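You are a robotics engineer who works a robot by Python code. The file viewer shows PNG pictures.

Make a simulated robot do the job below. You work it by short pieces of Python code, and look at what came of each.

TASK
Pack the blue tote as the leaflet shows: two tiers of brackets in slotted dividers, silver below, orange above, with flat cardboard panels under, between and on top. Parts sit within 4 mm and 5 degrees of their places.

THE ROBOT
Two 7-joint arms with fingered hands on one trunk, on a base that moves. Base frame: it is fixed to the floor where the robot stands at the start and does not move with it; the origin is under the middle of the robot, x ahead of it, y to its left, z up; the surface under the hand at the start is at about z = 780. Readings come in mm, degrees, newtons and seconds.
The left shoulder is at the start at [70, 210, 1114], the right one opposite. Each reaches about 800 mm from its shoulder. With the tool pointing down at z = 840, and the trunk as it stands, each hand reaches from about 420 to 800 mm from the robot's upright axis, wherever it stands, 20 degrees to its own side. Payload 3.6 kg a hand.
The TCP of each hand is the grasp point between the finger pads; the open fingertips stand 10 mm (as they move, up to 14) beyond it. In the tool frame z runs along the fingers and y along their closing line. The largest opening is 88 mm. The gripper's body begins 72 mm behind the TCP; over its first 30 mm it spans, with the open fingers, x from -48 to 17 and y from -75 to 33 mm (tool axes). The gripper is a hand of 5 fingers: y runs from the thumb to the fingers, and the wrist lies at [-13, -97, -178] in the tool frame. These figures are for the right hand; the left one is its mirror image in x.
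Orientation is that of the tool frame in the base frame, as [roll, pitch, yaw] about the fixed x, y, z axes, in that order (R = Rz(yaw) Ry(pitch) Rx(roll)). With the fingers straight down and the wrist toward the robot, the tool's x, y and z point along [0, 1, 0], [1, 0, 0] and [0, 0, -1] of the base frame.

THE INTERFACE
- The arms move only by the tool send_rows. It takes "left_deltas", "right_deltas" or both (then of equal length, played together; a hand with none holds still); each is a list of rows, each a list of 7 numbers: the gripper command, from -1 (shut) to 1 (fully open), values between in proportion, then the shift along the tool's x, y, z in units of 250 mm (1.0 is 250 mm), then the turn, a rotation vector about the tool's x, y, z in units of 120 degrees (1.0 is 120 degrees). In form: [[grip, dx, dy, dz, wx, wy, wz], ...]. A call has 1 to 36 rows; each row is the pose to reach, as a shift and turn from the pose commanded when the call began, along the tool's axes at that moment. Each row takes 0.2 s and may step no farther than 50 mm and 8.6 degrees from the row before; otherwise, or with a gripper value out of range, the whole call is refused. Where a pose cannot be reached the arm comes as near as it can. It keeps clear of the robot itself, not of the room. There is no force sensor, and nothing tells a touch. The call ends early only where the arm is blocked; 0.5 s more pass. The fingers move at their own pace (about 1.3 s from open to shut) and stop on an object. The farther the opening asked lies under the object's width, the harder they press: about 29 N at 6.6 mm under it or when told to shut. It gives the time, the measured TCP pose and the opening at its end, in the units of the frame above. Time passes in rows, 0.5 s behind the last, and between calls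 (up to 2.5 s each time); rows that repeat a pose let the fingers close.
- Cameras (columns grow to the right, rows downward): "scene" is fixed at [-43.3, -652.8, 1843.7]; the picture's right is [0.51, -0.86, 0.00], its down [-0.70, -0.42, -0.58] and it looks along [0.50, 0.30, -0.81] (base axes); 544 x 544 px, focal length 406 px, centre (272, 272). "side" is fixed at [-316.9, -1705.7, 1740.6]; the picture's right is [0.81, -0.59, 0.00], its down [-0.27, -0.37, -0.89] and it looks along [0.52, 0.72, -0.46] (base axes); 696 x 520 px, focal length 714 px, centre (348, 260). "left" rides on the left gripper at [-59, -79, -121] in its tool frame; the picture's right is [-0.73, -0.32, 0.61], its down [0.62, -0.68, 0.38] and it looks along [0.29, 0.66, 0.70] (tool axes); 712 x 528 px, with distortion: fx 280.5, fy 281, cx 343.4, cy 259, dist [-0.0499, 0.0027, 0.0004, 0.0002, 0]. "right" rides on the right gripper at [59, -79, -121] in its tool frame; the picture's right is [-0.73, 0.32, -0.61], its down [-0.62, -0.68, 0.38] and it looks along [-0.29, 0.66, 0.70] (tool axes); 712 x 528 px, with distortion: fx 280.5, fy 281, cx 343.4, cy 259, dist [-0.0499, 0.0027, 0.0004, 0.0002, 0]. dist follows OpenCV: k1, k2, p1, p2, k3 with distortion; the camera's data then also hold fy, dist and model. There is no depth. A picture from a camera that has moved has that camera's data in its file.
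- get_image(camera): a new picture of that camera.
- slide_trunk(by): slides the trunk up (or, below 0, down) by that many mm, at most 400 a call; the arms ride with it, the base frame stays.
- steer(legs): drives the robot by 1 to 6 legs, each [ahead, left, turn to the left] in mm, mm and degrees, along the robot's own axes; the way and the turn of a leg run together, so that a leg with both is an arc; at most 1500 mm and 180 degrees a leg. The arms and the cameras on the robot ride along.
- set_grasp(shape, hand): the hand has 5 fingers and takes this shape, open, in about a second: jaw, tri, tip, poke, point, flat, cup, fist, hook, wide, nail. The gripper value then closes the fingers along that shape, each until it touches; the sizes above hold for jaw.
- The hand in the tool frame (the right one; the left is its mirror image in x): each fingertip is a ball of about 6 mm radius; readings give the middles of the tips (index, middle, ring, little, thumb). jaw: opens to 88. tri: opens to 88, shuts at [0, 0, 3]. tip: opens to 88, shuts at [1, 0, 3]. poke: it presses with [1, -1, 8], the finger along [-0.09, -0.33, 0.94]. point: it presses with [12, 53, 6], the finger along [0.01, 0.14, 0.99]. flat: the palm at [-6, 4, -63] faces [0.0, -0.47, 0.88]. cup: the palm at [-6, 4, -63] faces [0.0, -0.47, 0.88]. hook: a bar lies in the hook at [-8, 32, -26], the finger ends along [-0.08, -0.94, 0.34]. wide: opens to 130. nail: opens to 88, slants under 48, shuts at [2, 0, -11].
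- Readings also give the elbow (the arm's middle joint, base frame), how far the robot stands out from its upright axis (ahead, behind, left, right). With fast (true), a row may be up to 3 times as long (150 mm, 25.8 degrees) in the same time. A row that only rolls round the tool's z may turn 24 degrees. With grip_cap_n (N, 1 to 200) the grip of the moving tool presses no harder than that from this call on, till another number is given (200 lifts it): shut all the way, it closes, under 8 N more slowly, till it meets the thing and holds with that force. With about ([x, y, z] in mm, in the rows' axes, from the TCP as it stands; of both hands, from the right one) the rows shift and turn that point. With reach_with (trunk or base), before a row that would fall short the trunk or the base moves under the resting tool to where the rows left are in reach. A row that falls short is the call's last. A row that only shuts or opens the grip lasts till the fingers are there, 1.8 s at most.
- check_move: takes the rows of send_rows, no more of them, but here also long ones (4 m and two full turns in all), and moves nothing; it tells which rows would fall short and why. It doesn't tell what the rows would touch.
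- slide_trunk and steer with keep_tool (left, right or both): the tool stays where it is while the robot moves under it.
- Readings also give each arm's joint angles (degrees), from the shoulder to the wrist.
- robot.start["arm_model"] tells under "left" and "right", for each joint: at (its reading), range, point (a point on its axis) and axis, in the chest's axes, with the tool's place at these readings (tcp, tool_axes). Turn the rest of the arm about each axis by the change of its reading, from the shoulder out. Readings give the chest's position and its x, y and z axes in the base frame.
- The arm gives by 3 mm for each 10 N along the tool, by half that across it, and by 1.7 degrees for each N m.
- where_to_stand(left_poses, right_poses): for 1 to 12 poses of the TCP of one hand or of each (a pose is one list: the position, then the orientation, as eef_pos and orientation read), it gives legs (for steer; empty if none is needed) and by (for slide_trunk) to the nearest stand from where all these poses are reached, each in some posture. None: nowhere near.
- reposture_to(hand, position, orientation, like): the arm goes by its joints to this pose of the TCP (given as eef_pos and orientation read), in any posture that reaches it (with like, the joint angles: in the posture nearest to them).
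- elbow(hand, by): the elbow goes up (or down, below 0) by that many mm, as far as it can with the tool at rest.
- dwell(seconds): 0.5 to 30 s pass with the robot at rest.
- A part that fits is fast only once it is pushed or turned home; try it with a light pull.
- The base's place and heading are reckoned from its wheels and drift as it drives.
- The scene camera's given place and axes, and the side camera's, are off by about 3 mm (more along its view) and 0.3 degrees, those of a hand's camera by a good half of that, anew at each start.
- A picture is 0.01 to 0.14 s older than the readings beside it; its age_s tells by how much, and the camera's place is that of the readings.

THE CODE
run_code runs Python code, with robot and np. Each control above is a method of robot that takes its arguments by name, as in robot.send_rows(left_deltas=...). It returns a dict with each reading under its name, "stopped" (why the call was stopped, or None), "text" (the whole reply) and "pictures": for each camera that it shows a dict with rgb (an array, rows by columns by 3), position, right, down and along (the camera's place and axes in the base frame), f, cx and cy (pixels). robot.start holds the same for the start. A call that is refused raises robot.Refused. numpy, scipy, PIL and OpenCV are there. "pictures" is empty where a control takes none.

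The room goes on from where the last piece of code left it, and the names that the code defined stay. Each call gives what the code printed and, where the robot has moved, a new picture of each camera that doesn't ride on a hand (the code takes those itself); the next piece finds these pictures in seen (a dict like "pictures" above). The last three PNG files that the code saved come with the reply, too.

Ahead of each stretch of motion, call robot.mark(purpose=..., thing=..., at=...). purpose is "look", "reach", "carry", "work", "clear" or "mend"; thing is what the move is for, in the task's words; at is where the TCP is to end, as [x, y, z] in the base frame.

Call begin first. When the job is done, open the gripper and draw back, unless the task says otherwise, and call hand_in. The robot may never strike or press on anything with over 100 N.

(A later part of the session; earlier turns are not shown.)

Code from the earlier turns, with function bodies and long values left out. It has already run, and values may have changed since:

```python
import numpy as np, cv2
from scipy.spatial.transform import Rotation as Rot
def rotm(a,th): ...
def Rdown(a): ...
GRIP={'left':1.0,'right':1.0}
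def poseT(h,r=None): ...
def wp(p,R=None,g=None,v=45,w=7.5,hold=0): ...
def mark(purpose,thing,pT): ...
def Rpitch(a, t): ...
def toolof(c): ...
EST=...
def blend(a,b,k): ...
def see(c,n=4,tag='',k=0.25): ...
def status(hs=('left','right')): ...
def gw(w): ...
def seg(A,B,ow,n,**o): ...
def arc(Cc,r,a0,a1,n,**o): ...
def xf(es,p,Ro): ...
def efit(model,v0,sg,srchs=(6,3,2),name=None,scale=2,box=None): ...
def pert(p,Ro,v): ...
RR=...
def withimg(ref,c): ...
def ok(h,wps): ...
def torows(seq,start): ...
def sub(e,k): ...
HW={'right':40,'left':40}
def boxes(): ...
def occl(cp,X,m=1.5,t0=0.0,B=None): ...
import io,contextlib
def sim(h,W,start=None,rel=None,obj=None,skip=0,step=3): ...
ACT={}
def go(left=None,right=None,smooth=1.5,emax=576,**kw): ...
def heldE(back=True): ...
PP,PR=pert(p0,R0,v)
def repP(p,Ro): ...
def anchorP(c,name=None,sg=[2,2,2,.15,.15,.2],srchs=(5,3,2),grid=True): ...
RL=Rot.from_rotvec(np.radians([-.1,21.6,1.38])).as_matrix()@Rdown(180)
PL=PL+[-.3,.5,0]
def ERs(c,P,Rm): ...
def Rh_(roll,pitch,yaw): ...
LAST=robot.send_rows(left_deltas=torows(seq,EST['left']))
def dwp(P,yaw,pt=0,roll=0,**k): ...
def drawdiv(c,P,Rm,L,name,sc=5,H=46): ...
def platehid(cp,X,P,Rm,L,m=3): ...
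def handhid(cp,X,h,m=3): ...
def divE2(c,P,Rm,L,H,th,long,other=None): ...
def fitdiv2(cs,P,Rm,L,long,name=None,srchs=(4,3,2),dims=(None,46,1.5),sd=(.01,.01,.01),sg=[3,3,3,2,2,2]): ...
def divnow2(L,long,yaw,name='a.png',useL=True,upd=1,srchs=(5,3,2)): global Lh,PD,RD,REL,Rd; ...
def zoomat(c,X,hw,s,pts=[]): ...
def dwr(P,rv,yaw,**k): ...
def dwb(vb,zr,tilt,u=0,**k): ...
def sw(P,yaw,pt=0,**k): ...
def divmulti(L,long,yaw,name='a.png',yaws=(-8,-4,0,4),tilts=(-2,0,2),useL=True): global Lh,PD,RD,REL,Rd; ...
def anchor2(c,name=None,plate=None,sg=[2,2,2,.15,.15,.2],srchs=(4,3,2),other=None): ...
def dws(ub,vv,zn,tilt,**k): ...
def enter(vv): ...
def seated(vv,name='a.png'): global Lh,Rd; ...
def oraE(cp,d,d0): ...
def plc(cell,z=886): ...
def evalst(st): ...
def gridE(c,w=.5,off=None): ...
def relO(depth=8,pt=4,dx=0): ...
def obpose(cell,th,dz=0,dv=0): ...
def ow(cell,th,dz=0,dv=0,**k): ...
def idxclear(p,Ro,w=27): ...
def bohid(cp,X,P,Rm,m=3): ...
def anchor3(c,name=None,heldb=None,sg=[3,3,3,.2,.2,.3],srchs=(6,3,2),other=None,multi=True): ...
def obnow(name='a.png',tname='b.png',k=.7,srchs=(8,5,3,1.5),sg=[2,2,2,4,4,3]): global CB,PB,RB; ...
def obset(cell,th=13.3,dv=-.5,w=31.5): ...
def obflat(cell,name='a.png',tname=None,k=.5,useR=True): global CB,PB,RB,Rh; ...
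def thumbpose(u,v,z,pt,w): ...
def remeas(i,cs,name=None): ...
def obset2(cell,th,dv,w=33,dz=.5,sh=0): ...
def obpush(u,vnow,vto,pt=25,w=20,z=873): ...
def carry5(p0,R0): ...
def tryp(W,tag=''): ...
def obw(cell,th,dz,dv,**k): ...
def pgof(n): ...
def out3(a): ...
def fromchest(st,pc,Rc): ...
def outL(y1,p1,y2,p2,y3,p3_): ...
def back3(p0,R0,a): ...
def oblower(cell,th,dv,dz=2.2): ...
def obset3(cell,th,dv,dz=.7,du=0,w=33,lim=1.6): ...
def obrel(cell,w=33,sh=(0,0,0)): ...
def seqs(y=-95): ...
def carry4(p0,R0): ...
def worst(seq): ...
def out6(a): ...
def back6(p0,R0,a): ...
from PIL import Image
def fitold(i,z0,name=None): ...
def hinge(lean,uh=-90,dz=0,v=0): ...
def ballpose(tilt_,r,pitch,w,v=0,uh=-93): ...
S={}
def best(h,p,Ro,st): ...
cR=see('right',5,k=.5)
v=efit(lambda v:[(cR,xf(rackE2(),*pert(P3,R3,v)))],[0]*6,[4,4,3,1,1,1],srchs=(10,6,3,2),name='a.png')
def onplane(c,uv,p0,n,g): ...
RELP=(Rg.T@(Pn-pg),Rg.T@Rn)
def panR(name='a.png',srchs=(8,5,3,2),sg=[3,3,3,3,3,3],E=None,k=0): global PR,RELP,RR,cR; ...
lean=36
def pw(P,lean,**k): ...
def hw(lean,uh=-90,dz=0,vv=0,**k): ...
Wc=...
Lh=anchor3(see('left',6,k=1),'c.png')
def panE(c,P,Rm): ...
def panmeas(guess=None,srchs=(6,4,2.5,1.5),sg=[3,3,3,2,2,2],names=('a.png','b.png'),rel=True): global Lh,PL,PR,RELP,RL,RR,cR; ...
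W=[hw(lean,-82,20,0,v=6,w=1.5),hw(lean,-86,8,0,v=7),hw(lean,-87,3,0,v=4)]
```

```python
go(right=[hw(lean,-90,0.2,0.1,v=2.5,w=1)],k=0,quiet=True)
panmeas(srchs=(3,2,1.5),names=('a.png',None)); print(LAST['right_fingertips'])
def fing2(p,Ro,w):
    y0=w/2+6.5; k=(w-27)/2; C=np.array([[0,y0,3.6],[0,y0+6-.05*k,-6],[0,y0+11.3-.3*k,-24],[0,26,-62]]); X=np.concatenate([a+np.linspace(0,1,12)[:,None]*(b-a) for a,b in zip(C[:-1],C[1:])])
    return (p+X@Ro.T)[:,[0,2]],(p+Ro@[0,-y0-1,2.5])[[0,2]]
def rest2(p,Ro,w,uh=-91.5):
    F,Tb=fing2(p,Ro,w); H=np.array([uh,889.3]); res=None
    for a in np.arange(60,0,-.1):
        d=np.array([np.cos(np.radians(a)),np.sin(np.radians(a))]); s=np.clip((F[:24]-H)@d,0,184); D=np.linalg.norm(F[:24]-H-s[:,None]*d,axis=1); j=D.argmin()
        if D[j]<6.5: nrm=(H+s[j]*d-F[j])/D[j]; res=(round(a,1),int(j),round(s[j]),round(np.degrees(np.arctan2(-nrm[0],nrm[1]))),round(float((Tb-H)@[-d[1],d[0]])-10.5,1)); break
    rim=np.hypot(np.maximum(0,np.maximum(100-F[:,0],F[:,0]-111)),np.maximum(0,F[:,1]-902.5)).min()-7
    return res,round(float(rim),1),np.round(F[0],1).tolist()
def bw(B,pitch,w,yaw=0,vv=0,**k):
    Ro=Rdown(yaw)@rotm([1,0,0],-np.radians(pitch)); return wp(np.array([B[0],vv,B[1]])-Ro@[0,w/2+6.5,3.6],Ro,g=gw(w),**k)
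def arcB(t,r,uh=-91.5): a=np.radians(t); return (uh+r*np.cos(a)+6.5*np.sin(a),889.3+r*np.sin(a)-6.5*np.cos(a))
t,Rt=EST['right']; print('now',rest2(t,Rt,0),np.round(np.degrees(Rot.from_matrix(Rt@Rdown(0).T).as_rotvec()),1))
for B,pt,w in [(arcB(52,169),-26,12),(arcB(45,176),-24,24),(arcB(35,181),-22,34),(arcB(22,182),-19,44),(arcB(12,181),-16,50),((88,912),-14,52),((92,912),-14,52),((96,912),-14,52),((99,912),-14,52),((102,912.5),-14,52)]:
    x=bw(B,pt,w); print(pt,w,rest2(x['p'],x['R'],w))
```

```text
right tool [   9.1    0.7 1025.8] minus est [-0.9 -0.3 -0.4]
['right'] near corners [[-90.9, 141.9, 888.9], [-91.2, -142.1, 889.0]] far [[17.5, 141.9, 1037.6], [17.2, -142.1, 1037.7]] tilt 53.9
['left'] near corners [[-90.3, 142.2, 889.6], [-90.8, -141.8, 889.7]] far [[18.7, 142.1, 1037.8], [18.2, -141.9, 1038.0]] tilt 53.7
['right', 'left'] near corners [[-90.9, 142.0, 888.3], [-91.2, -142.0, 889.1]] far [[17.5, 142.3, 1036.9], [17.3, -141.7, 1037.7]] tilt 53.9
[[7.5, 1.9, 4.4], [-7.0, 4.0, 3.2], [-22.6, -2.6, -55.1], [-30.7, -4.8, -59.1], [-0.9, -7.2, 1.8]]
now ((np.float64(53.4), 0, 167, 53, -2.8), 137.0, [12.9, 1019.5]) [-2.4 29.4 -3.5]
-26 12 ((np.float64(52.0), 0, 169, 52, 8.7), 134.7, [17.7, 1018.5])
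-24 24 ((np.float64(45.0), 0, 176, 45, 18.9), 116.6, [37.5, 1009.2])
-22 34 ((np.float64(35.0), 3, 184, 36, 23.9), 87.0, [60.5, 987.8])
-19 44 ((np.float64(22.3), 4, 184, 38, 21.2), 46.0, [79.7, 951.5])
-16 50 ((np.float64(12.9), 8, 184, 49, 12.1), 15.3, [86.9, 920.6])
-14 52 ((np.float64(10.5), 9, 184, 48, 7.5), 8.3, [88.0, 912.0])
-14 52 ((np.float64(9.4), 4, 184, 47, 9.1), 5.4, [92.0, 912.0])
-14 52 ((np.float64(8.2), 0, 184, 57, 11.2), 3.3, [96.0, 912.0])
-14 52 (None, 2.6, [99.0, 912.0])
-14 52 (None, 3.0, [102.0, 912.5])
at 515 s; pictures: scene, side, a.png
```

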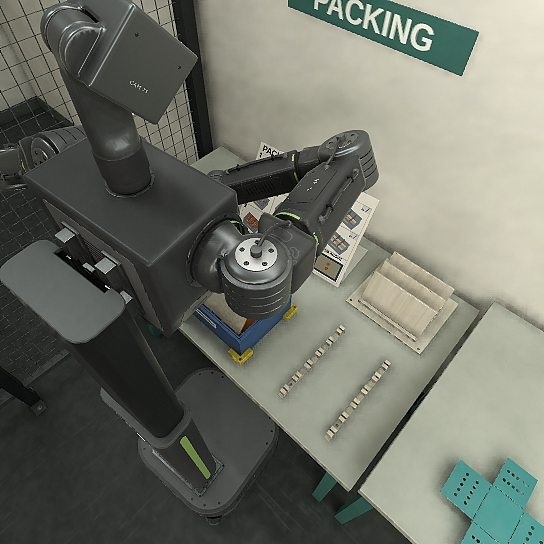

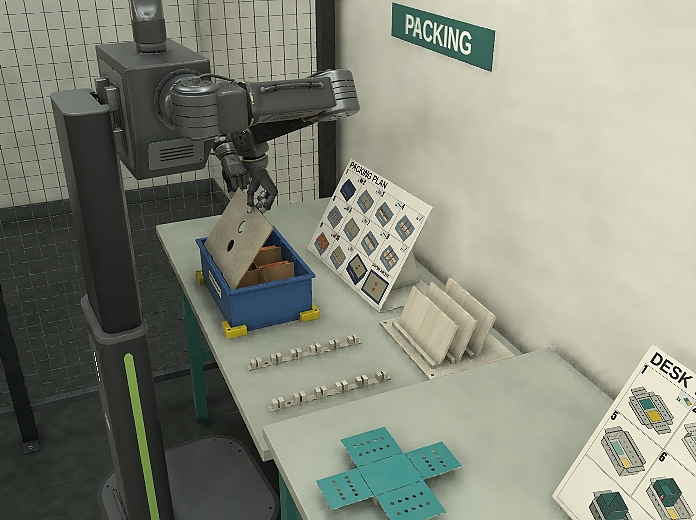

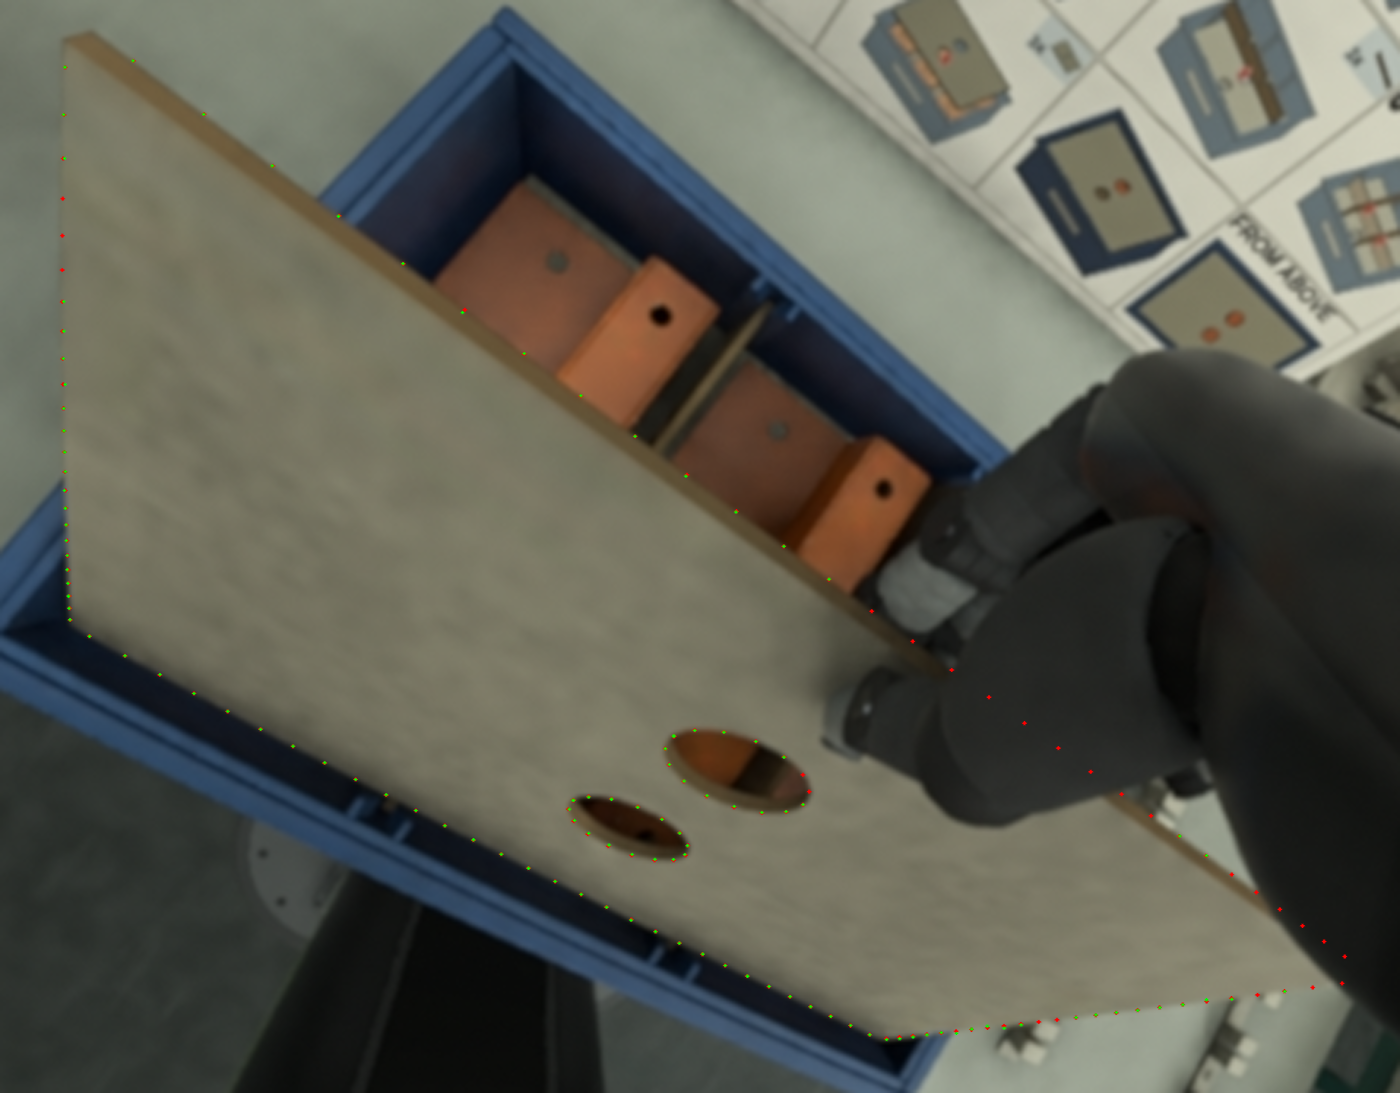

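```python
t,Rt=EST['right']; print(np.round(t+Rt@[0,12.5,3.6],1))
W=[bw(arcB(46,174),-25,22,vv=.3,v=14,w=3),bw(arcB(38,179),-23,32,vv=.3,v=16),bw(arcB(30,181),-21,38,vv=.3,v=16),bw(arcB(22,181.5),-19,44,vv=.3,v=16)]
print(ok('right',W+[bw(arcB(12,181),-16,50),bw((90,912),-14,52),bw((104,913),-14,52)]))
go(right=[wp(t,Rt,g=gw(12),hold=1)],k=0,quiet=True,smooth=.01)
def pang(tl,uh=-91.5): return hinge(90-tl,uh,0,0)
panmeas(guess=pang(51.5),srchs=(6,3,1.5),names=('a.png','b.png'),rel=False); print(LAST['right_fingertips'],LAST['right_width'])
```

```text
[  18.2   -0.2 1016.5]
Traceback (most recent call last):
  File "code304", line 2, in <module>
    W=[bw(arcB(46,174),-25,22,vv=.3,v=14,w=3),bw(arcB(38,179),-23,32,vv=.3,v=16),bw(arcB(30,181),-21,38,vv=.3,v=16),bw(arcB(22,181.5),-19,44,vv=.3,v=16)]
       ~~^^^^^^^^^^^^^^^^^^^^^^^^^^^^^^^^^^^^
TypeError: bw() got multiple values for argument 'w'
at 515 s; pictures: none, as the robot has not moved
```

```python
W=[bw(arcB(46,174),-25,22,vv=.3,v=14),bw(arcB(38,179),-23,32,vv=.3,v=16),bw(arcB(30,181),-21,38,vv=.3,v=16),bw(arcB(22,181.5),-19,44,vv=.3,v=16)]
r=ok('right',W+[bw(arcB(12,181),-16,50),bw((90,912),-14,52),bw((104,913),-14,52)]); print(r); assert r[0].startswith('every')
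go(right=[wp(t,Rt,g=gw(12),hold=1)],k=0,quiet=True,smooth=.01)
def pang(tl,uh=-91.5): return hinge(90-tl,uh,0,0)
panmeas(guess=pang(51.5),srchs=(8,5,3,1.5),names=('a.png','b.png'),rel=False); print(LAST['right_fingertips'],LAST['right_width'])
```

```text
('every row is in reach', 8)
right tool [   9.     1.2 1026.2] minus est [-0.1  0.5  0.4]
['right'] near corners [[-89.6, 142.3, 888.2], [-90.4, -141.7, 887.9]] far [[21.8, 141.8, 1034.7], [21.0, -142.2, 1034.3]] tilt 52.7
['left'] near corners [[-89.4, 135.0, 889.6], [-89.7, -149.0, 887.4]] far [[22.8, 133.8, 1035.4], [22.5, -150.2, 1033.2]] tilt 52.4
['right', 'left'] near corners [[-89.4, 142.3, 888.2], [-90.2, -141.7, 888.1]] far [[21.9, 141.9, 1034.7], [21.1, -142.1, 1034.5]] tilt 52.8
[[7.0, 11.7, 3.7], [-7.2, 11.9, 3.6], [-20.4, -6.0, -47.1], [-31.0, -7.5, -52.0], [-0.6, -13.3, 3.0]] 10.9
at 516 s; pictures: scene, side, a.png, b.png
```

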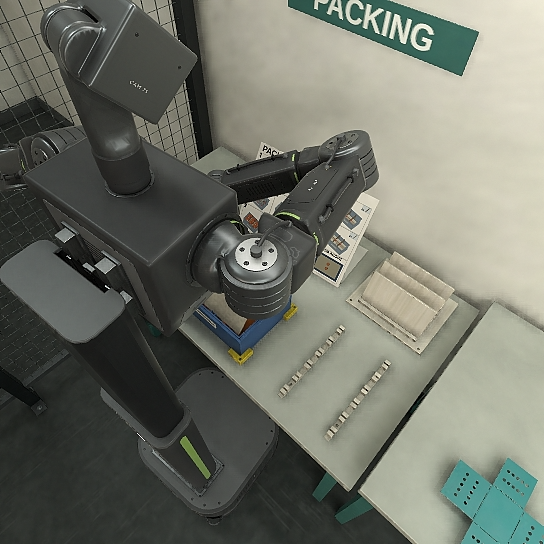

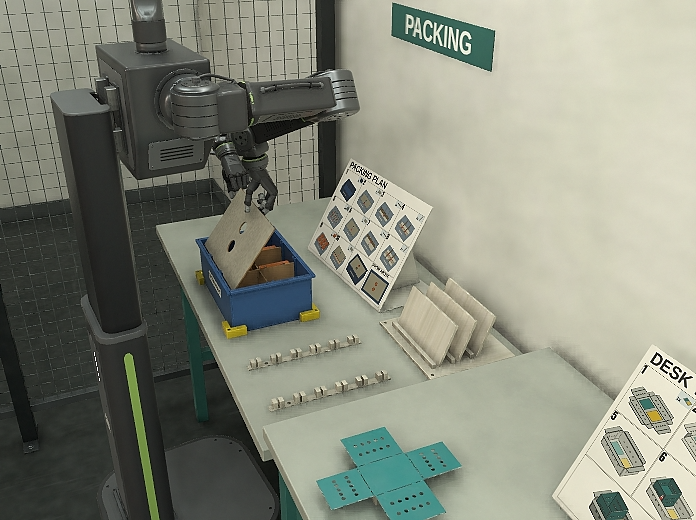

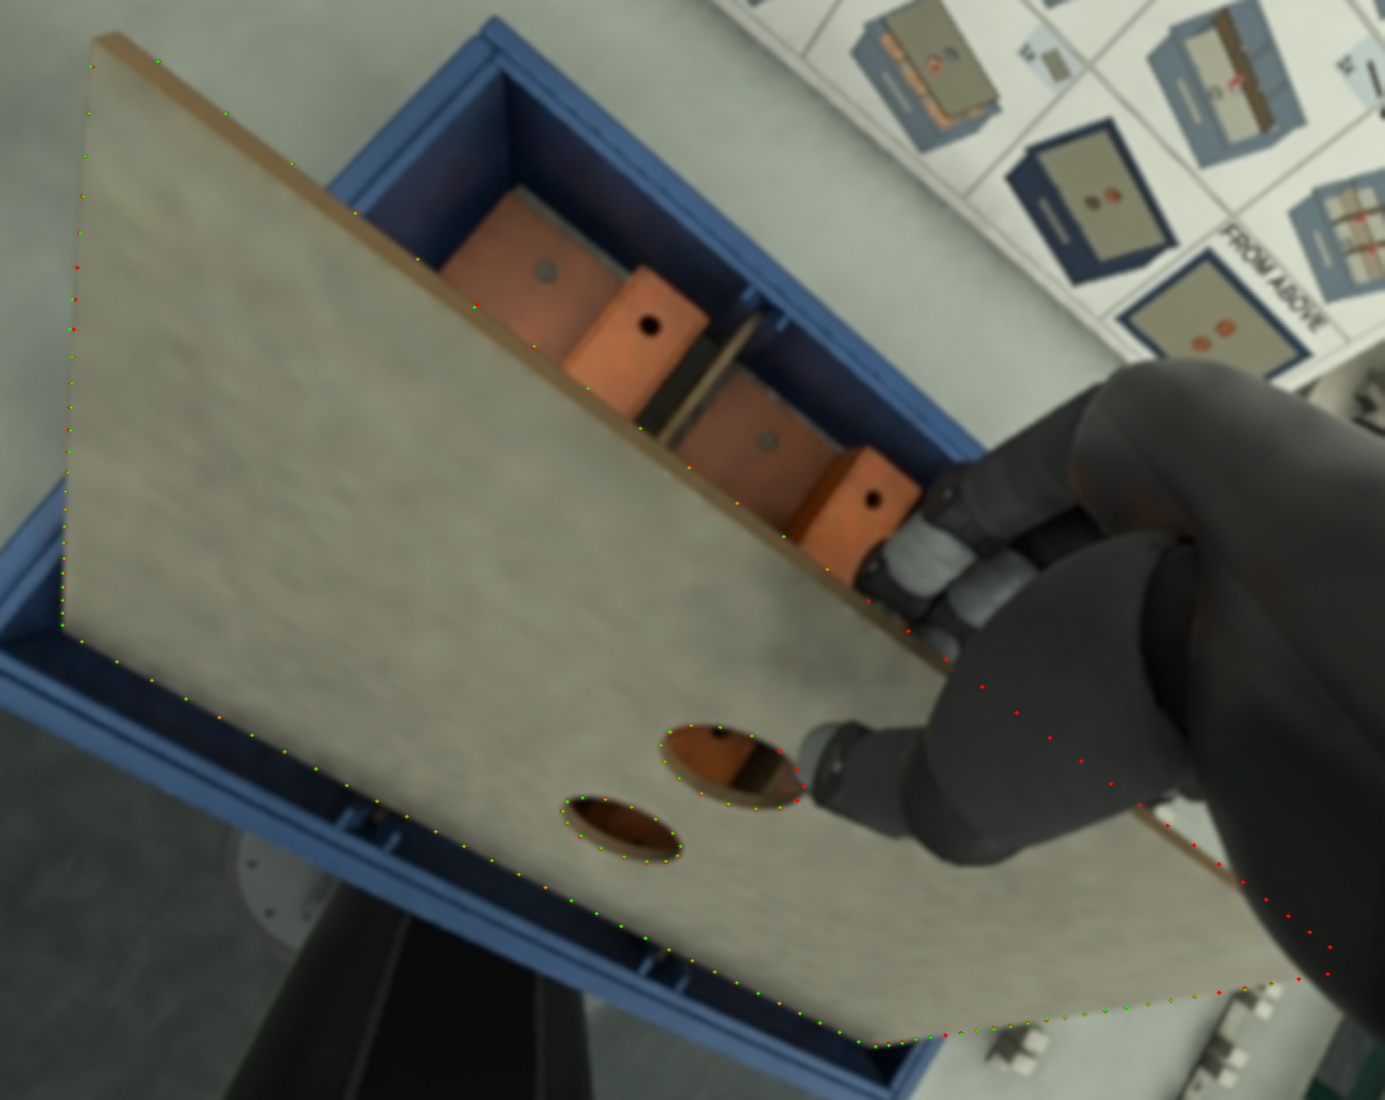

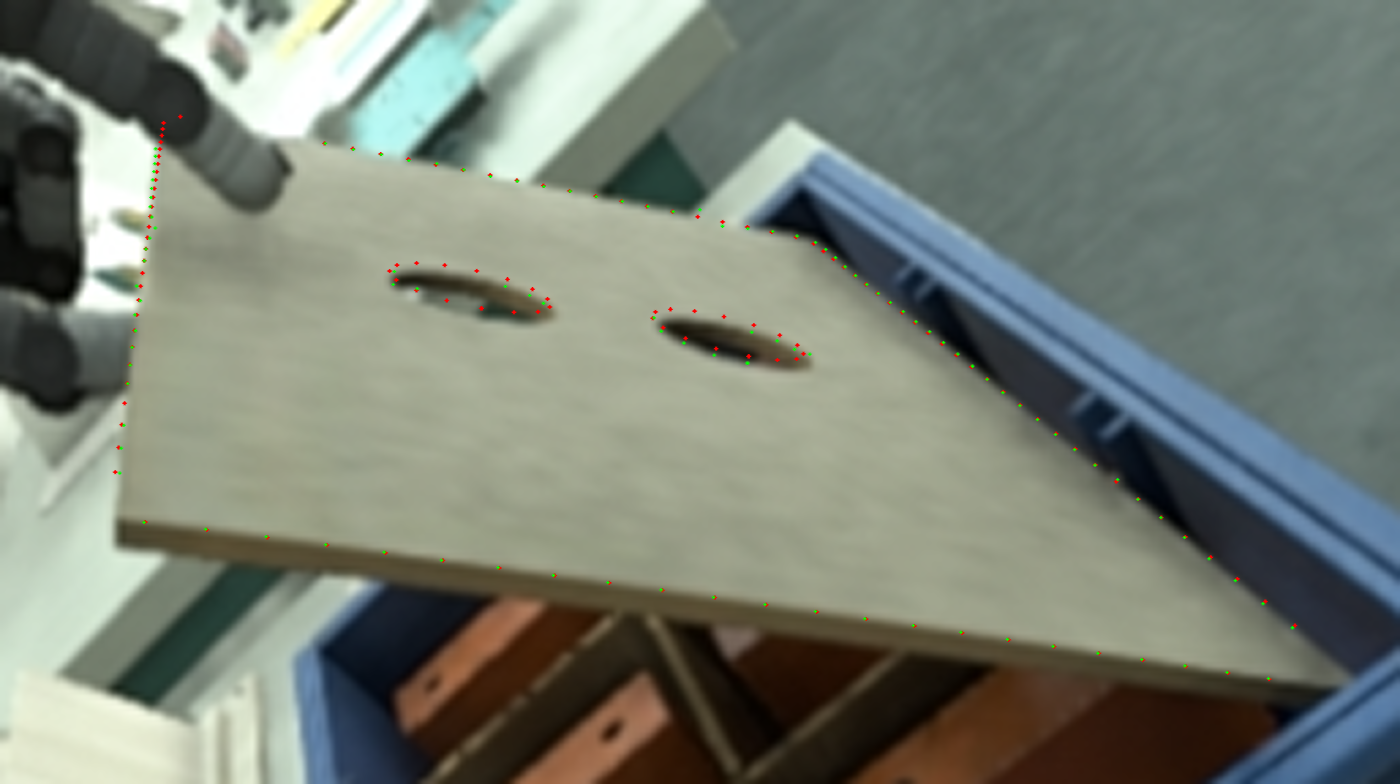

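```python
def rowsgo(h,seq):
    global LAST
    rows=torows(seq,EST[h]); r=robot.check_move(**{h+'_deltas':rows})['text']; assert r.startswith('every row'),r
    LAST=robot.send_rows(**{h+'_deltas':rows}); GRIP[h]=seq[-1][2]; EST[h]=seq[-1][:2]; status([h])
t,Rt=EST['right']; B0=t+Rt@[0,12,3.6]; print(B0,np.hypot(B0[0]+91.5,B0[2]-889.3))
seq=[]
for i,(tl,r_,pt) in enumerate([(50.5,169,-28.5),(47.5,172,-27),(43.5,175,-25.5),(39,177.5,-24),(34.5,179.5,-22.5),(30,180.5,-21),(26,181,-20),(23,181,-19.3),(22,181,-19)]):
    w=min(16+4*i,44); x=bw(arcB(tl,r_),pt,w,vv=.2); Ro=blend((t,Rt),(x['p'],x['R']),min(1,(i+1)/4))[1]; Ro=Ro if i<3 else x['R']
    Bc=x['p']+x['R']@[0,w/2+6.5,3.6]; seq.append((Bc-Ro@[0,w/2+6.5,3.6],Ro,gw(w)))
print([rest2(p,Ro,(g+1)*44,-90.5)[0] for p,Ro,g in seq])
rowsgo('right',seq)
panmeas(guess=pang(22.5),srchs=(8,5,3,1.5),names=('a.png','b.png'),rel=False); print(LAST['right_fingertips'],LAST['right_width'])
```

```text
[  17.6    0.3 1017.2] 168.10363497842212
[(np.float64(50.7), 0, 168, 51, 12.9), (np.float64(47.7), 0, 171, 48, 16.4), (np.float64(43.7), 0, 174, 44, 19.2), (np.float64(39.2), 0, 177, 39, 21.0), (np.float64(34.7), 5, 184, 35, 22.2), (np.float64(30.3), 5, 184, 36, 22.3), (np.float64(26.4), 5, 184, 36, 22.0), (np.float64(23.6), 6, 184, 40, 21.8), (np.float64(22.6), 6, 184, 39, 20.8)]
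right est [ 53.    0.2 963.8] read-est [-1.5 -1.3  0.7] [0.1, 0.0, 0.52] w 42.8 q [82, -1, -125, 108, 52, -71, 129] elb [ 131. -242. 1318.]
t 518.7 chest [-254.  -90. 1380.] stopped None
right tool [ 53.7   0.3 963.3] minus est [ 0.7  0.1 -0.4]
['right'] near corners [[-92.0, 142.7, 888.5], [-93.5, -141.3, 888.8]] far [[78.1, 141.8, 958.7], [76.5, -142.2, 959.1]] tilt 22.4
['left'] near corners [[-91.9, 139.6, 890.5], [-92.5, -144.4, 888.5]] far [[78.4, 138.7, 960.3], [77.8, -145.3, 958.3]] tilt 22.3
['right', 'left'] near corners [[-92.2, 142.2, 888.6], [-92.9, -141.7, 889.0]] far [[77.9, 141.9, 958.7], [77.1, -142.1, 959.2]] tilt 22.4
[[7.3, 28.2, 2.8], [-6.8, 27.5, 2.9], [-20.4, -6.0, -47.1], [-31.0, -7.5, -52.0], [-1.4, -28.2, 3.2]] 42.8
at 519 s; pictures: scene, side, a.png, b.png
```

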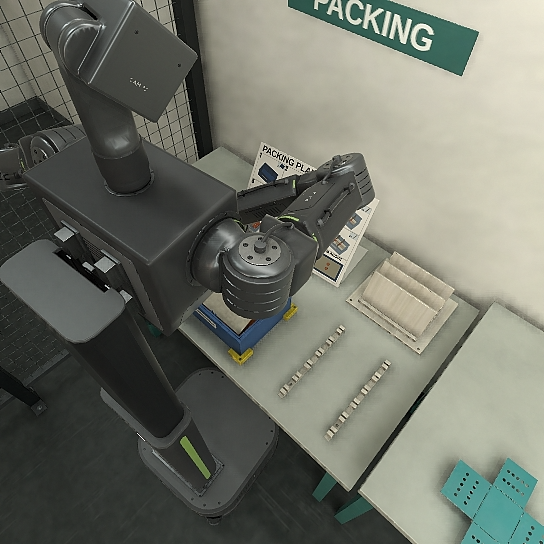

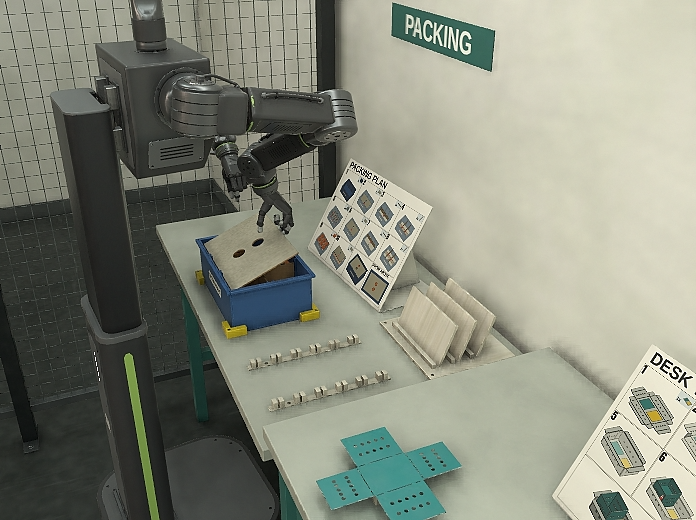

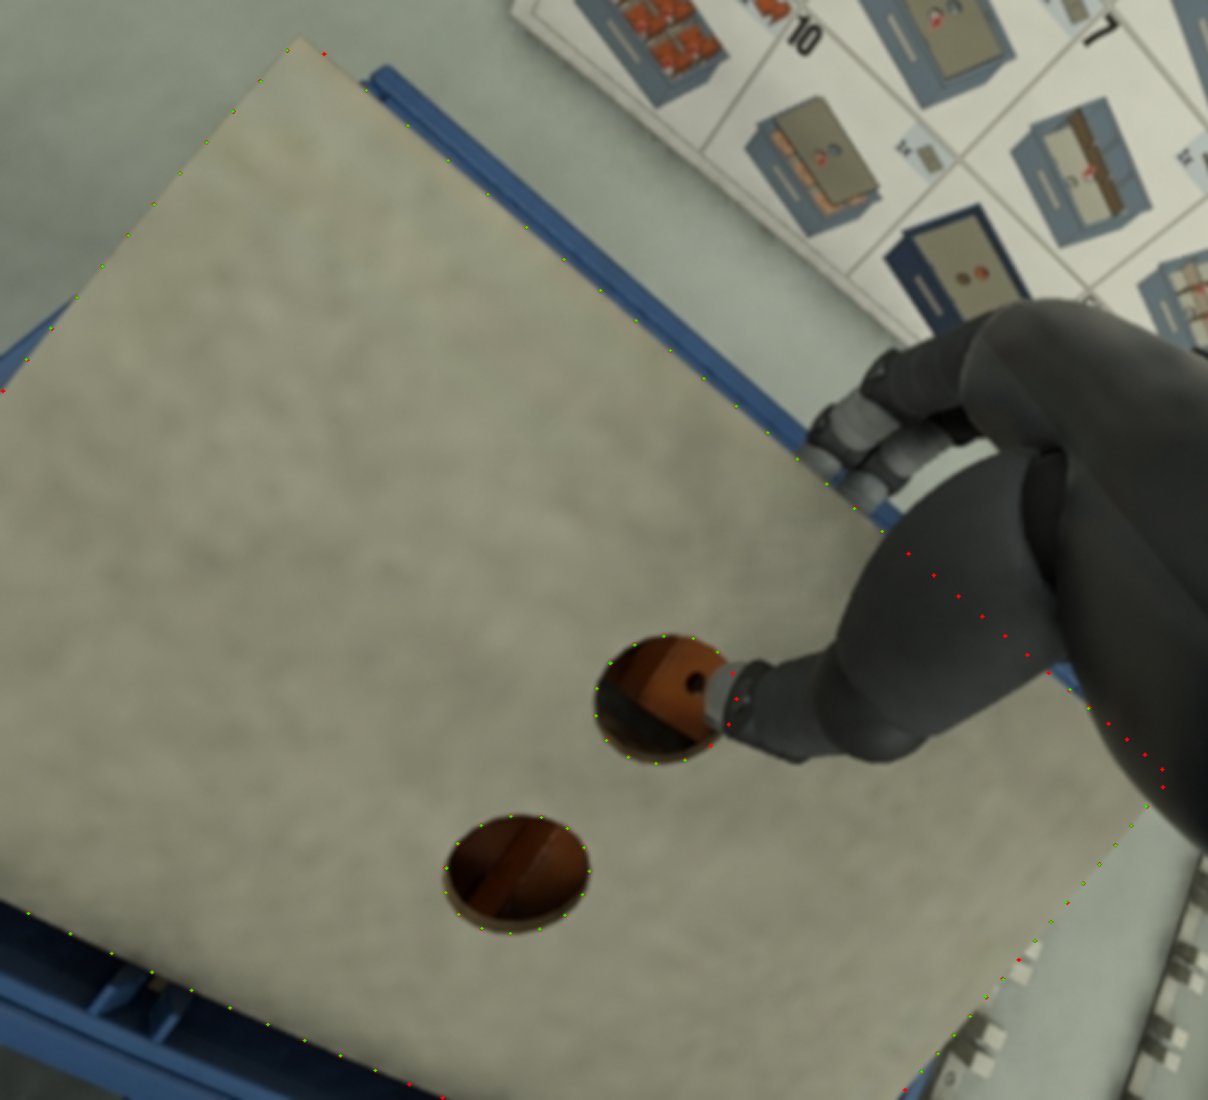

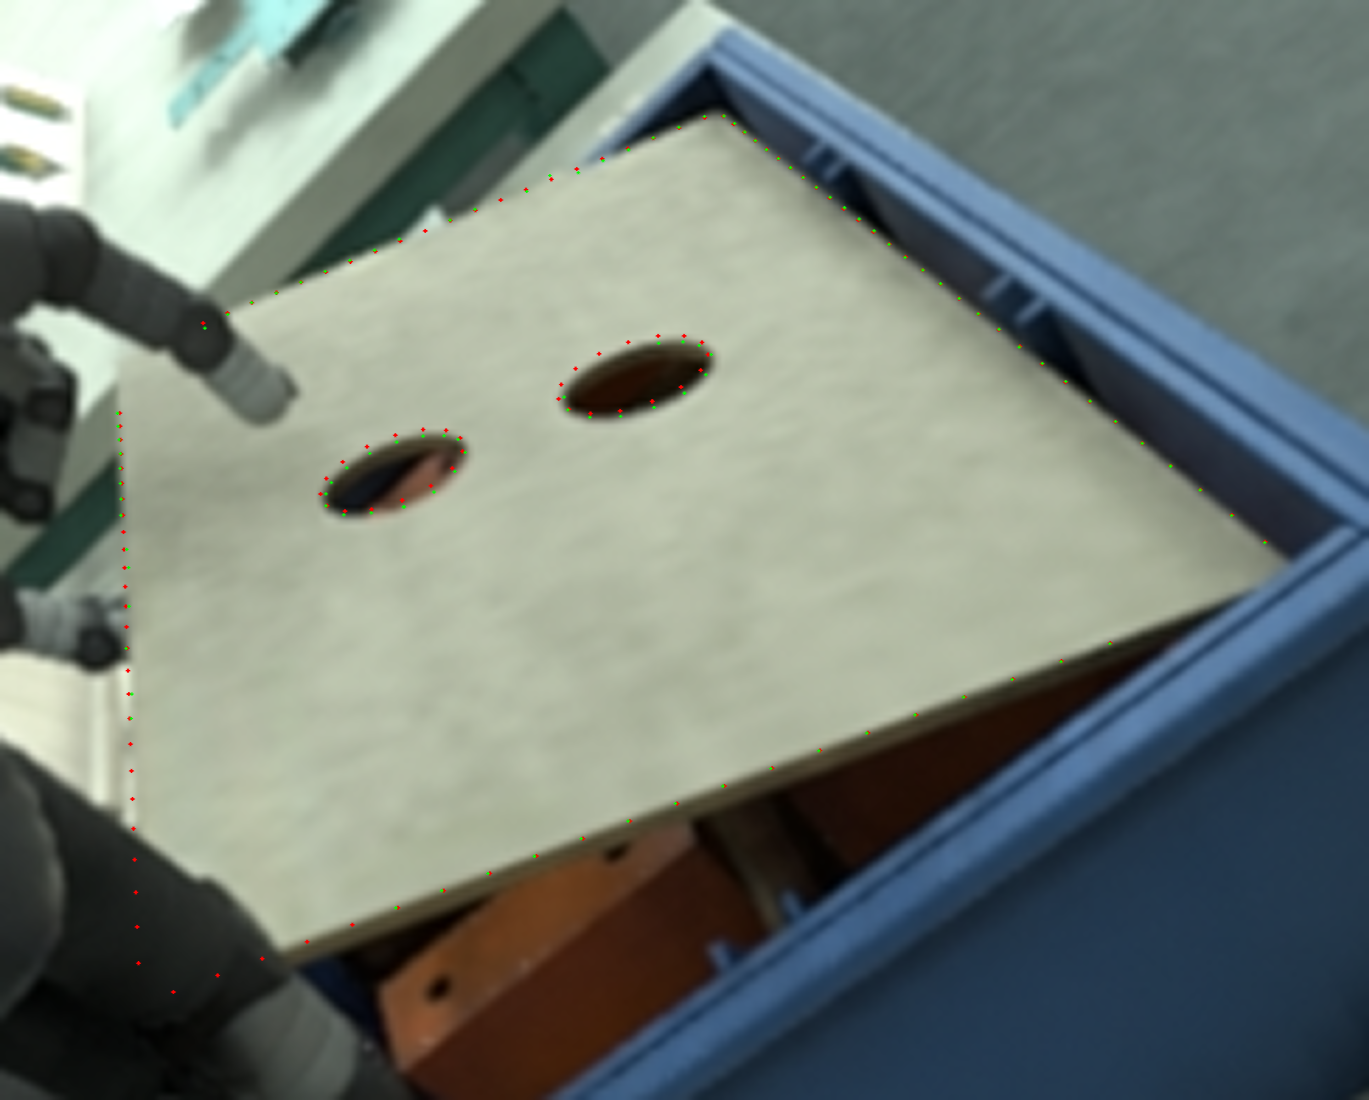

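```python
seq=[]
for B,pt in [(arcB(19.5,181.8,-93),-18.7),(arcB(16,181.5,-93),-18.2),(arcB(12.5,181.5,-93.3),-17.5),(arcB(10,182,-93.5),-17),((90.5,912),-16.5),((94,911.5),-16),((97,912),-16),((99.5,913),-16)]:
    x=bw(B,pt,44,vv=.3); seq.append((x['p'],x['R'],gw(44)))
for p,Ro,g in seq: print(rest2(p,Ro,44,-93.5))
th=[rest2(p,Ro,44,-93.5) for p,Ro,g in seq]; assert min(a[1] for a in th)>2 and min(a[0][4] for a in th if a[0])>4
rowsgo('right',seq)
panmeas(guess=pang(0,-93),srchs=(8,5,3,1.5),names=('a.png','b.png'),rel=False)
```

```text
((np.float64(19.8), 4, 184, 38, 18.8), 38.7, [80.5, 943.9])
((np.float64(16.4), 5, 184, 40, 15.4), 27.9, [83.3, 933.1])
((np.float64(13.2), 6, 184, 40, 11.3), 17.6, [85.3, 922.2])
((np.float64(10.7), 6, 184, 40, 8.7), 10.7, [86.9, 914.5])
((np.float64(9.1), 3, 184, 46, 8.9), 6.4, [90.5, 912.0])
((np.float64(8.0), 0, 184, 57, 10.0), 3.8, [94.0, 911.5])
(None, 3.0, [97.0, 912.0])
(None, 3.5, [99.5, 913.0])
right est [ 73.1   0.3 924.3] read-est [-3.  -1.2  1.7] [-0.0, 0.0, 0.12] w 42.9 q [75, 0, -126, 102, 45, -71, 127] elb [ 119. -243. 1281.]
t 520.9 chest [-254.  -90. 1380.] stopped None
right tool [ 71.5  -0.8 924.4] minus est [-1.6 -1.1  0.1]
['right'] near corners [[-93.3, 142.3, 888.4], [-93.3, -141.7, 888.9]] far [[90.7, 142.3, 888.7], [90.7, -141.7, 889.2]] tilt 0.1
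['left'] near corners [[-93.1, 144.2, 889.0], [-93.5, -139.7, 890.1]] far [[90.9, 144.0, 888.9], [90.5, -140.0, 890.0]] tilt -0.0
['right', 'left'] near corners [[-93.2, 142.4, 888.6], [-93.4, -141.6, 889.4]] far [[90.8, 142.3, 888.5], [90.6, -141.7, 889.3]] tilt -0.0
at 521 s; pictures: scene, side, a.png, b.png
```

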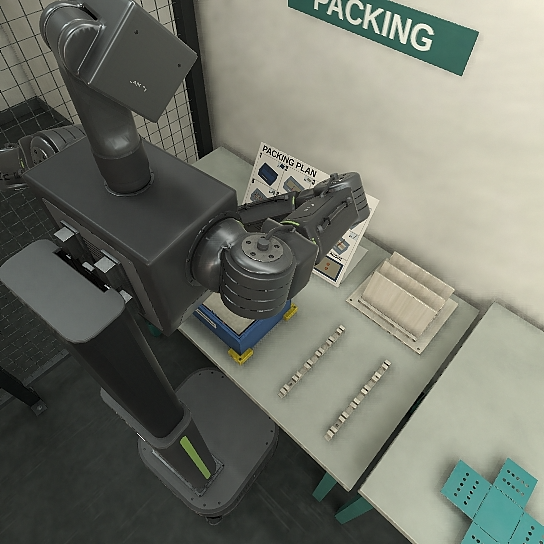

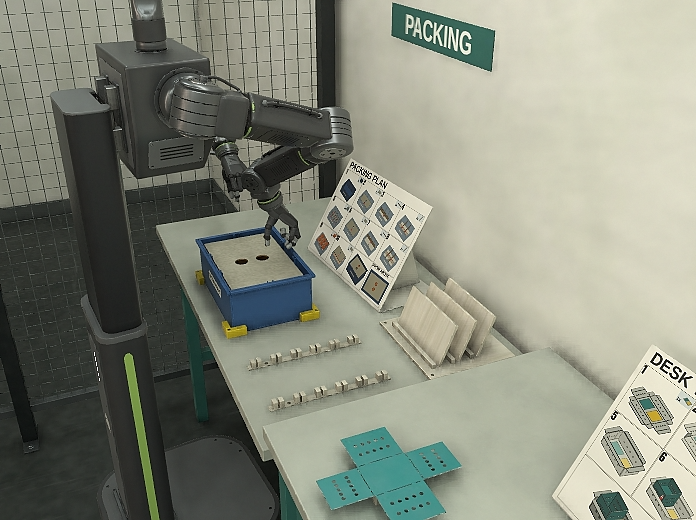

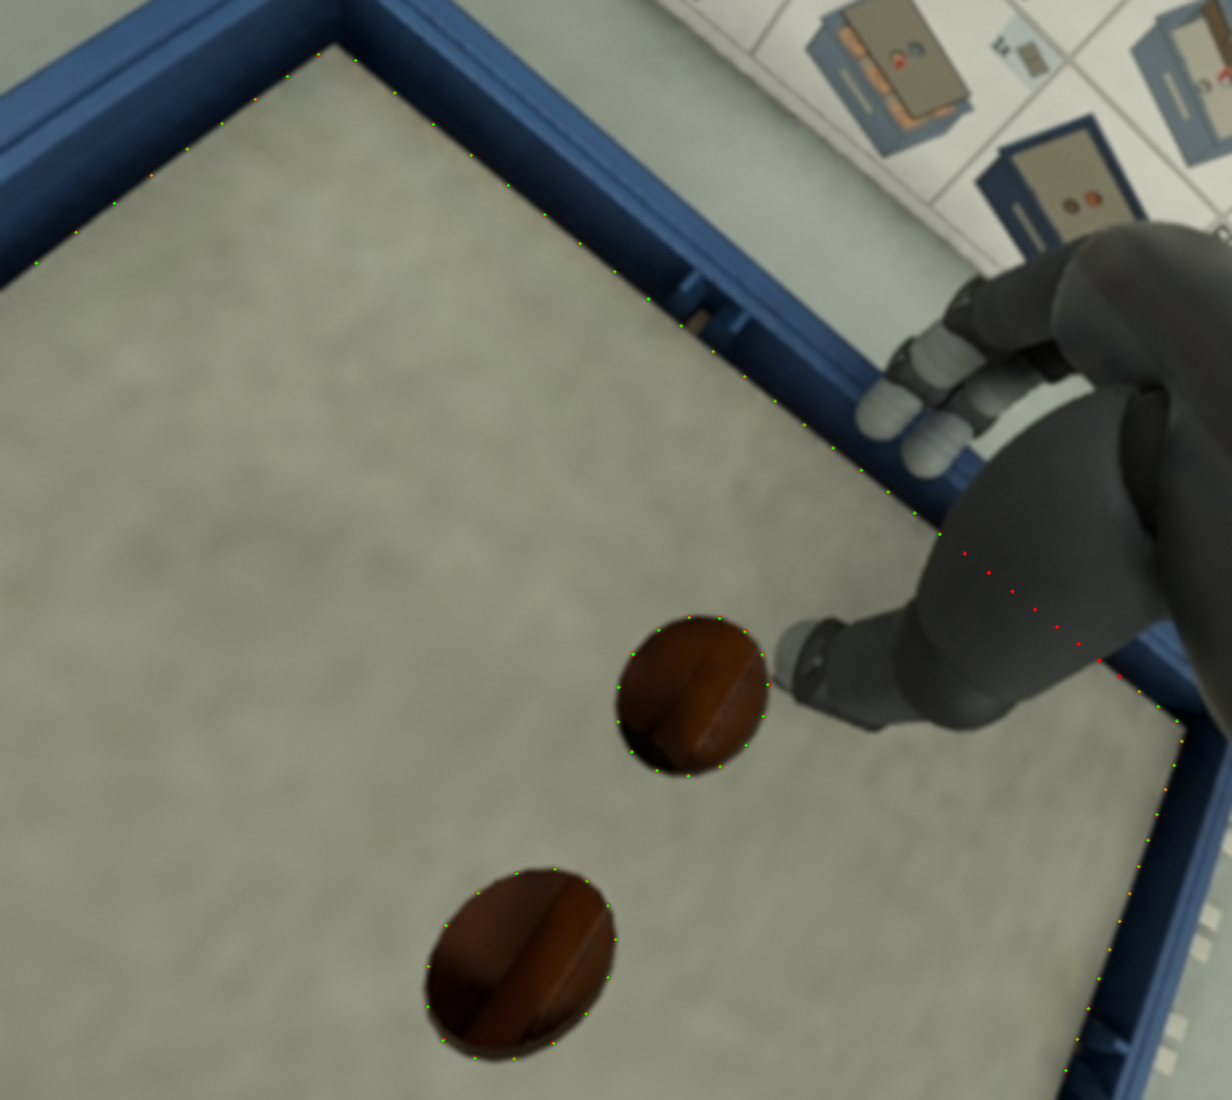

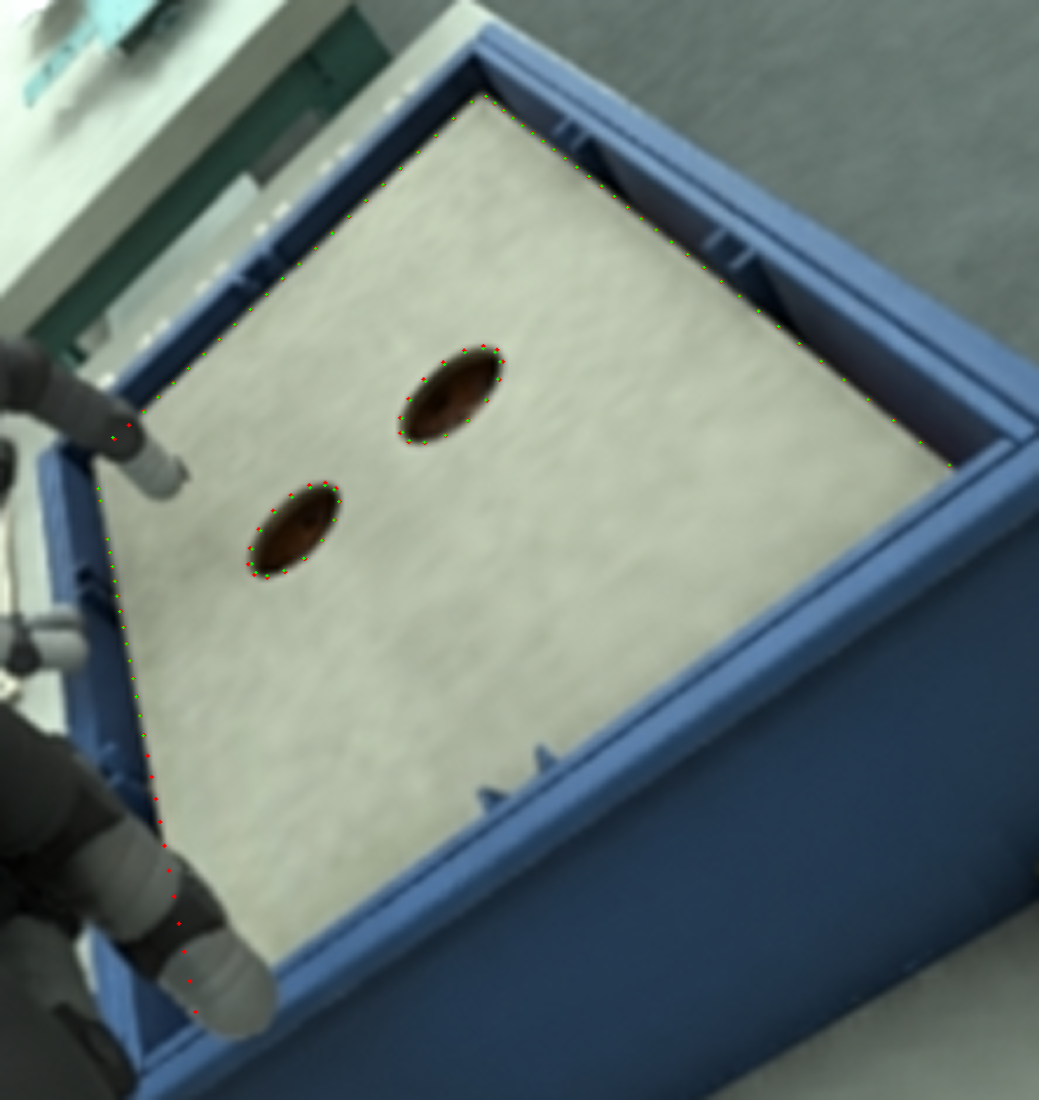

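```python
p0,R0=EST['right']; HW['right']=None; HW['left']=None
WR=[wp(p0+[0,-8,40],R0,g=gw(48),v=20),wp([70,-160,1020],Rpitch(15,0),g=gw(70),v=42),wp([60,-300,1030],Rpitch(35,10),g=1,v=40)]
WL=[wp(EST['left'][0]+[0,70,45],Rpitch(-80,4),g=1,v=15)]
sim('right',WR); sim('left',WL)
mark('clear','top cardboard panel',WR[-1]['p'])
go(left=WL,right=WR)
EST['right']=poseT('right'); EST['left']=poseT('left')
PL,RL=PR,RR
cR=anchorP(see('right',5,k=0),None,sg=[4,4,4,.3,.3,.4],srchs=(8,5,3,2),grid=False); Lh=anchorP(see('left',5,k=0),None,sg=[4,4,4,.3,.3,.4],srchs=(8,5,3,2),grid=False)
Es=[panE(c,PL,RL) for c in (cR,Lh)]
v=efit(lambda v:[(c,xf(E,*pert(PL,RL,v))) for c,E in zip((cR,Lh),Es)],[0]*6,[3,3,3,2,2,2],srchs=(4,2.5,1.5),name='a.png'); repP(*pert(PL,RL,v))
```

```text
11 rows; min margin 0 j 3 err 7.8 elbow v -241 -596 end q [90, 94, -146, 142, -16, -29, 76]
  hand {'tote': (6, 0, 4)}
   right hand would fall short: row 8, 9, 10, 11 (row 8: joint 3, 4 at its end (1 is at the shoulder); short by 31.0 mm and 5.0 degrees; another posture 
8 rows; min margin 10 j 6 err 0.3 elbow v 411 392 end q [-29, 69, 10, 103, -71, 70, 90]
  hand {}
   every row is in reach
right hand would fall short: row 8, 9, 10, 11 (row 8: joint 3, 4 at its end (1 is at the shoulder); short by 31.0 mm and 5.0 degrees; another posture of the arm reaches the last pose; with reach_with the robot looks for a place from which the rows are in reach)
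left fingertips at the last pose, as now bent (base frame): [[546.0, 48.0, 1017.0], [554.0, 75.0, 1058.0], [568.0, 78.0, 1064.0], [578.0, 79.0, 1070.0], [548.0, 91.0, 1015.0]]
right fingertips at the last pose, as now bent (base frame): [[468.0, -517.0, 1032.0], [473.0, -530.0, 1032.0], [439.0, -559.0, 1076.0], [441.0, -569.0, 1080.0], [420.0, -545.0, 1022.0]]
Traceback (most recent call last):
  File "code308", line 6, in <module>
    go(left=WL,right=WR)
    ~~^^^^^^^^^^^^^^^^^^
  File "code137", line 7, in go
    return _go2(left,right,smooth,**kw)
  File "code82", line 9, in go
    if not t.startswith('every row is in reach'): print(t); raise RuntimeError('not in reach, nothing moved')
                                                            ^^^^^^^^^^^^^^^^^^^^^^^^^^^^^^^^^^^^^^^^^^^^^^^^^
RuntimeError: not in reach, nothing moved
at 521 s; pictures: scene, side
```

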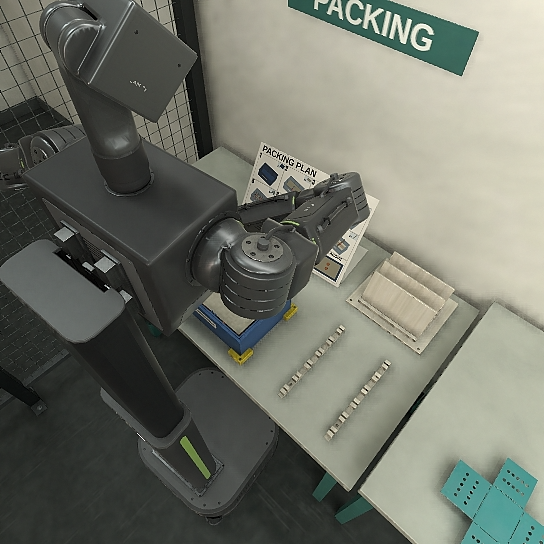

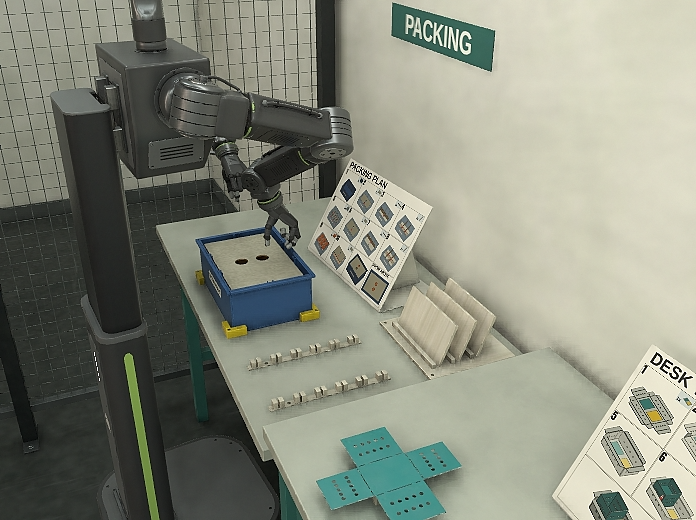

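```python
WR=[wp(p0+[0,-8,40],R0,g=gw(48),v=20),wp([115,-140,1015],Rpitch(15,-8),g=gw(70),v=42),wp([140,-300,1020],Rpitch(40,0),g=1,v=40)]
sim('right',WR)
mark('clear','top cardboard panel',WR[-1]['p'])
go(left=WL,right=WR)
EST['right']=poseT('right'); EST['left']=poseT('left')
PL,RL=PR,RR
cR=anchorP(see('right',5,k=0),None,sg=[4,4,4,.3,.3,.4],srchs=(8,5,3,2),grid=False); Lh=anchorP(see('left',5,k=0),None,sg=[4,4,4,.3,.3,.4],srchs=(8,5,3,2),grid=False)
Es=[panE(c,PL,RL) for c in (cR,Lh)]
v=efit(lambda v:[(c,xf(E,*pert(PL,RL,v))) for c,E in zip((cR,Lh),Es)],[0]*6,[3,3,3,2,2,2],srchs=(4,2.5,1.5),name='a.png'); repP(*pert(PL,RL,v))
Image.fromarray(np.clip(np.hstack([cR['rgb'],Lh['rgb']]),0,255).astype(np.uint8)).save('b.png')
```

```text
12 rows; min margin 0 j 3 err 0.1 elbow v -241 -571 end q [103, 75, -147, 129, 23, -26, 58]
  hand {'tote': (6, 0, 4)}
   every row is in reach
left est [  25.6  312.5 1016.2] read-est [-1.4 -1.3  3.4] [0.26, 0.25, 0.42] w 87.6 q [-31, 70, 11, 103, -69, 69, 90] elb [-260.  412. 1281.]
right est [ 140. -300. 1020.] read-est [-0.6 -2.3  3.3] [0.28, -0.02, 0.02] w 78.8 q [89, 79, -130, 129, 30, -28, 48] elb [ -58. -581. 1363.]
t 524.6 chest [-256.  -91. 1382.] stopped None
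fit [-1.18, -1.57, -1.31, -0.01, 0.01, 0.19] sd [0.52, 1.46, 2.19, 0.19, 0.19, 0.07] n 34 med 0.05
cam shift [0.2 1.4 1.3]
fit [0.03, 4.79, -0.1, -0.27, -0.07, 0.23] sd [0.1, 0.34, 0.22, 0.05, 0.11, 0.06] n 98 med 0.1
cam shift [ 1.8 -5.7  2. ]
fit [-0.12, -0.45, 1.31, 0.27, 0.03, -0.06] sd [0.07, 0.3, 0.14, 0.08, 0.14, 0.04] n 156 med 0.13
panel [ -1.4  -0.1 894.3] rot [0.12, 0.07, -0.09]
at 526 s; pictures: scene, side, a.png, b.png
```

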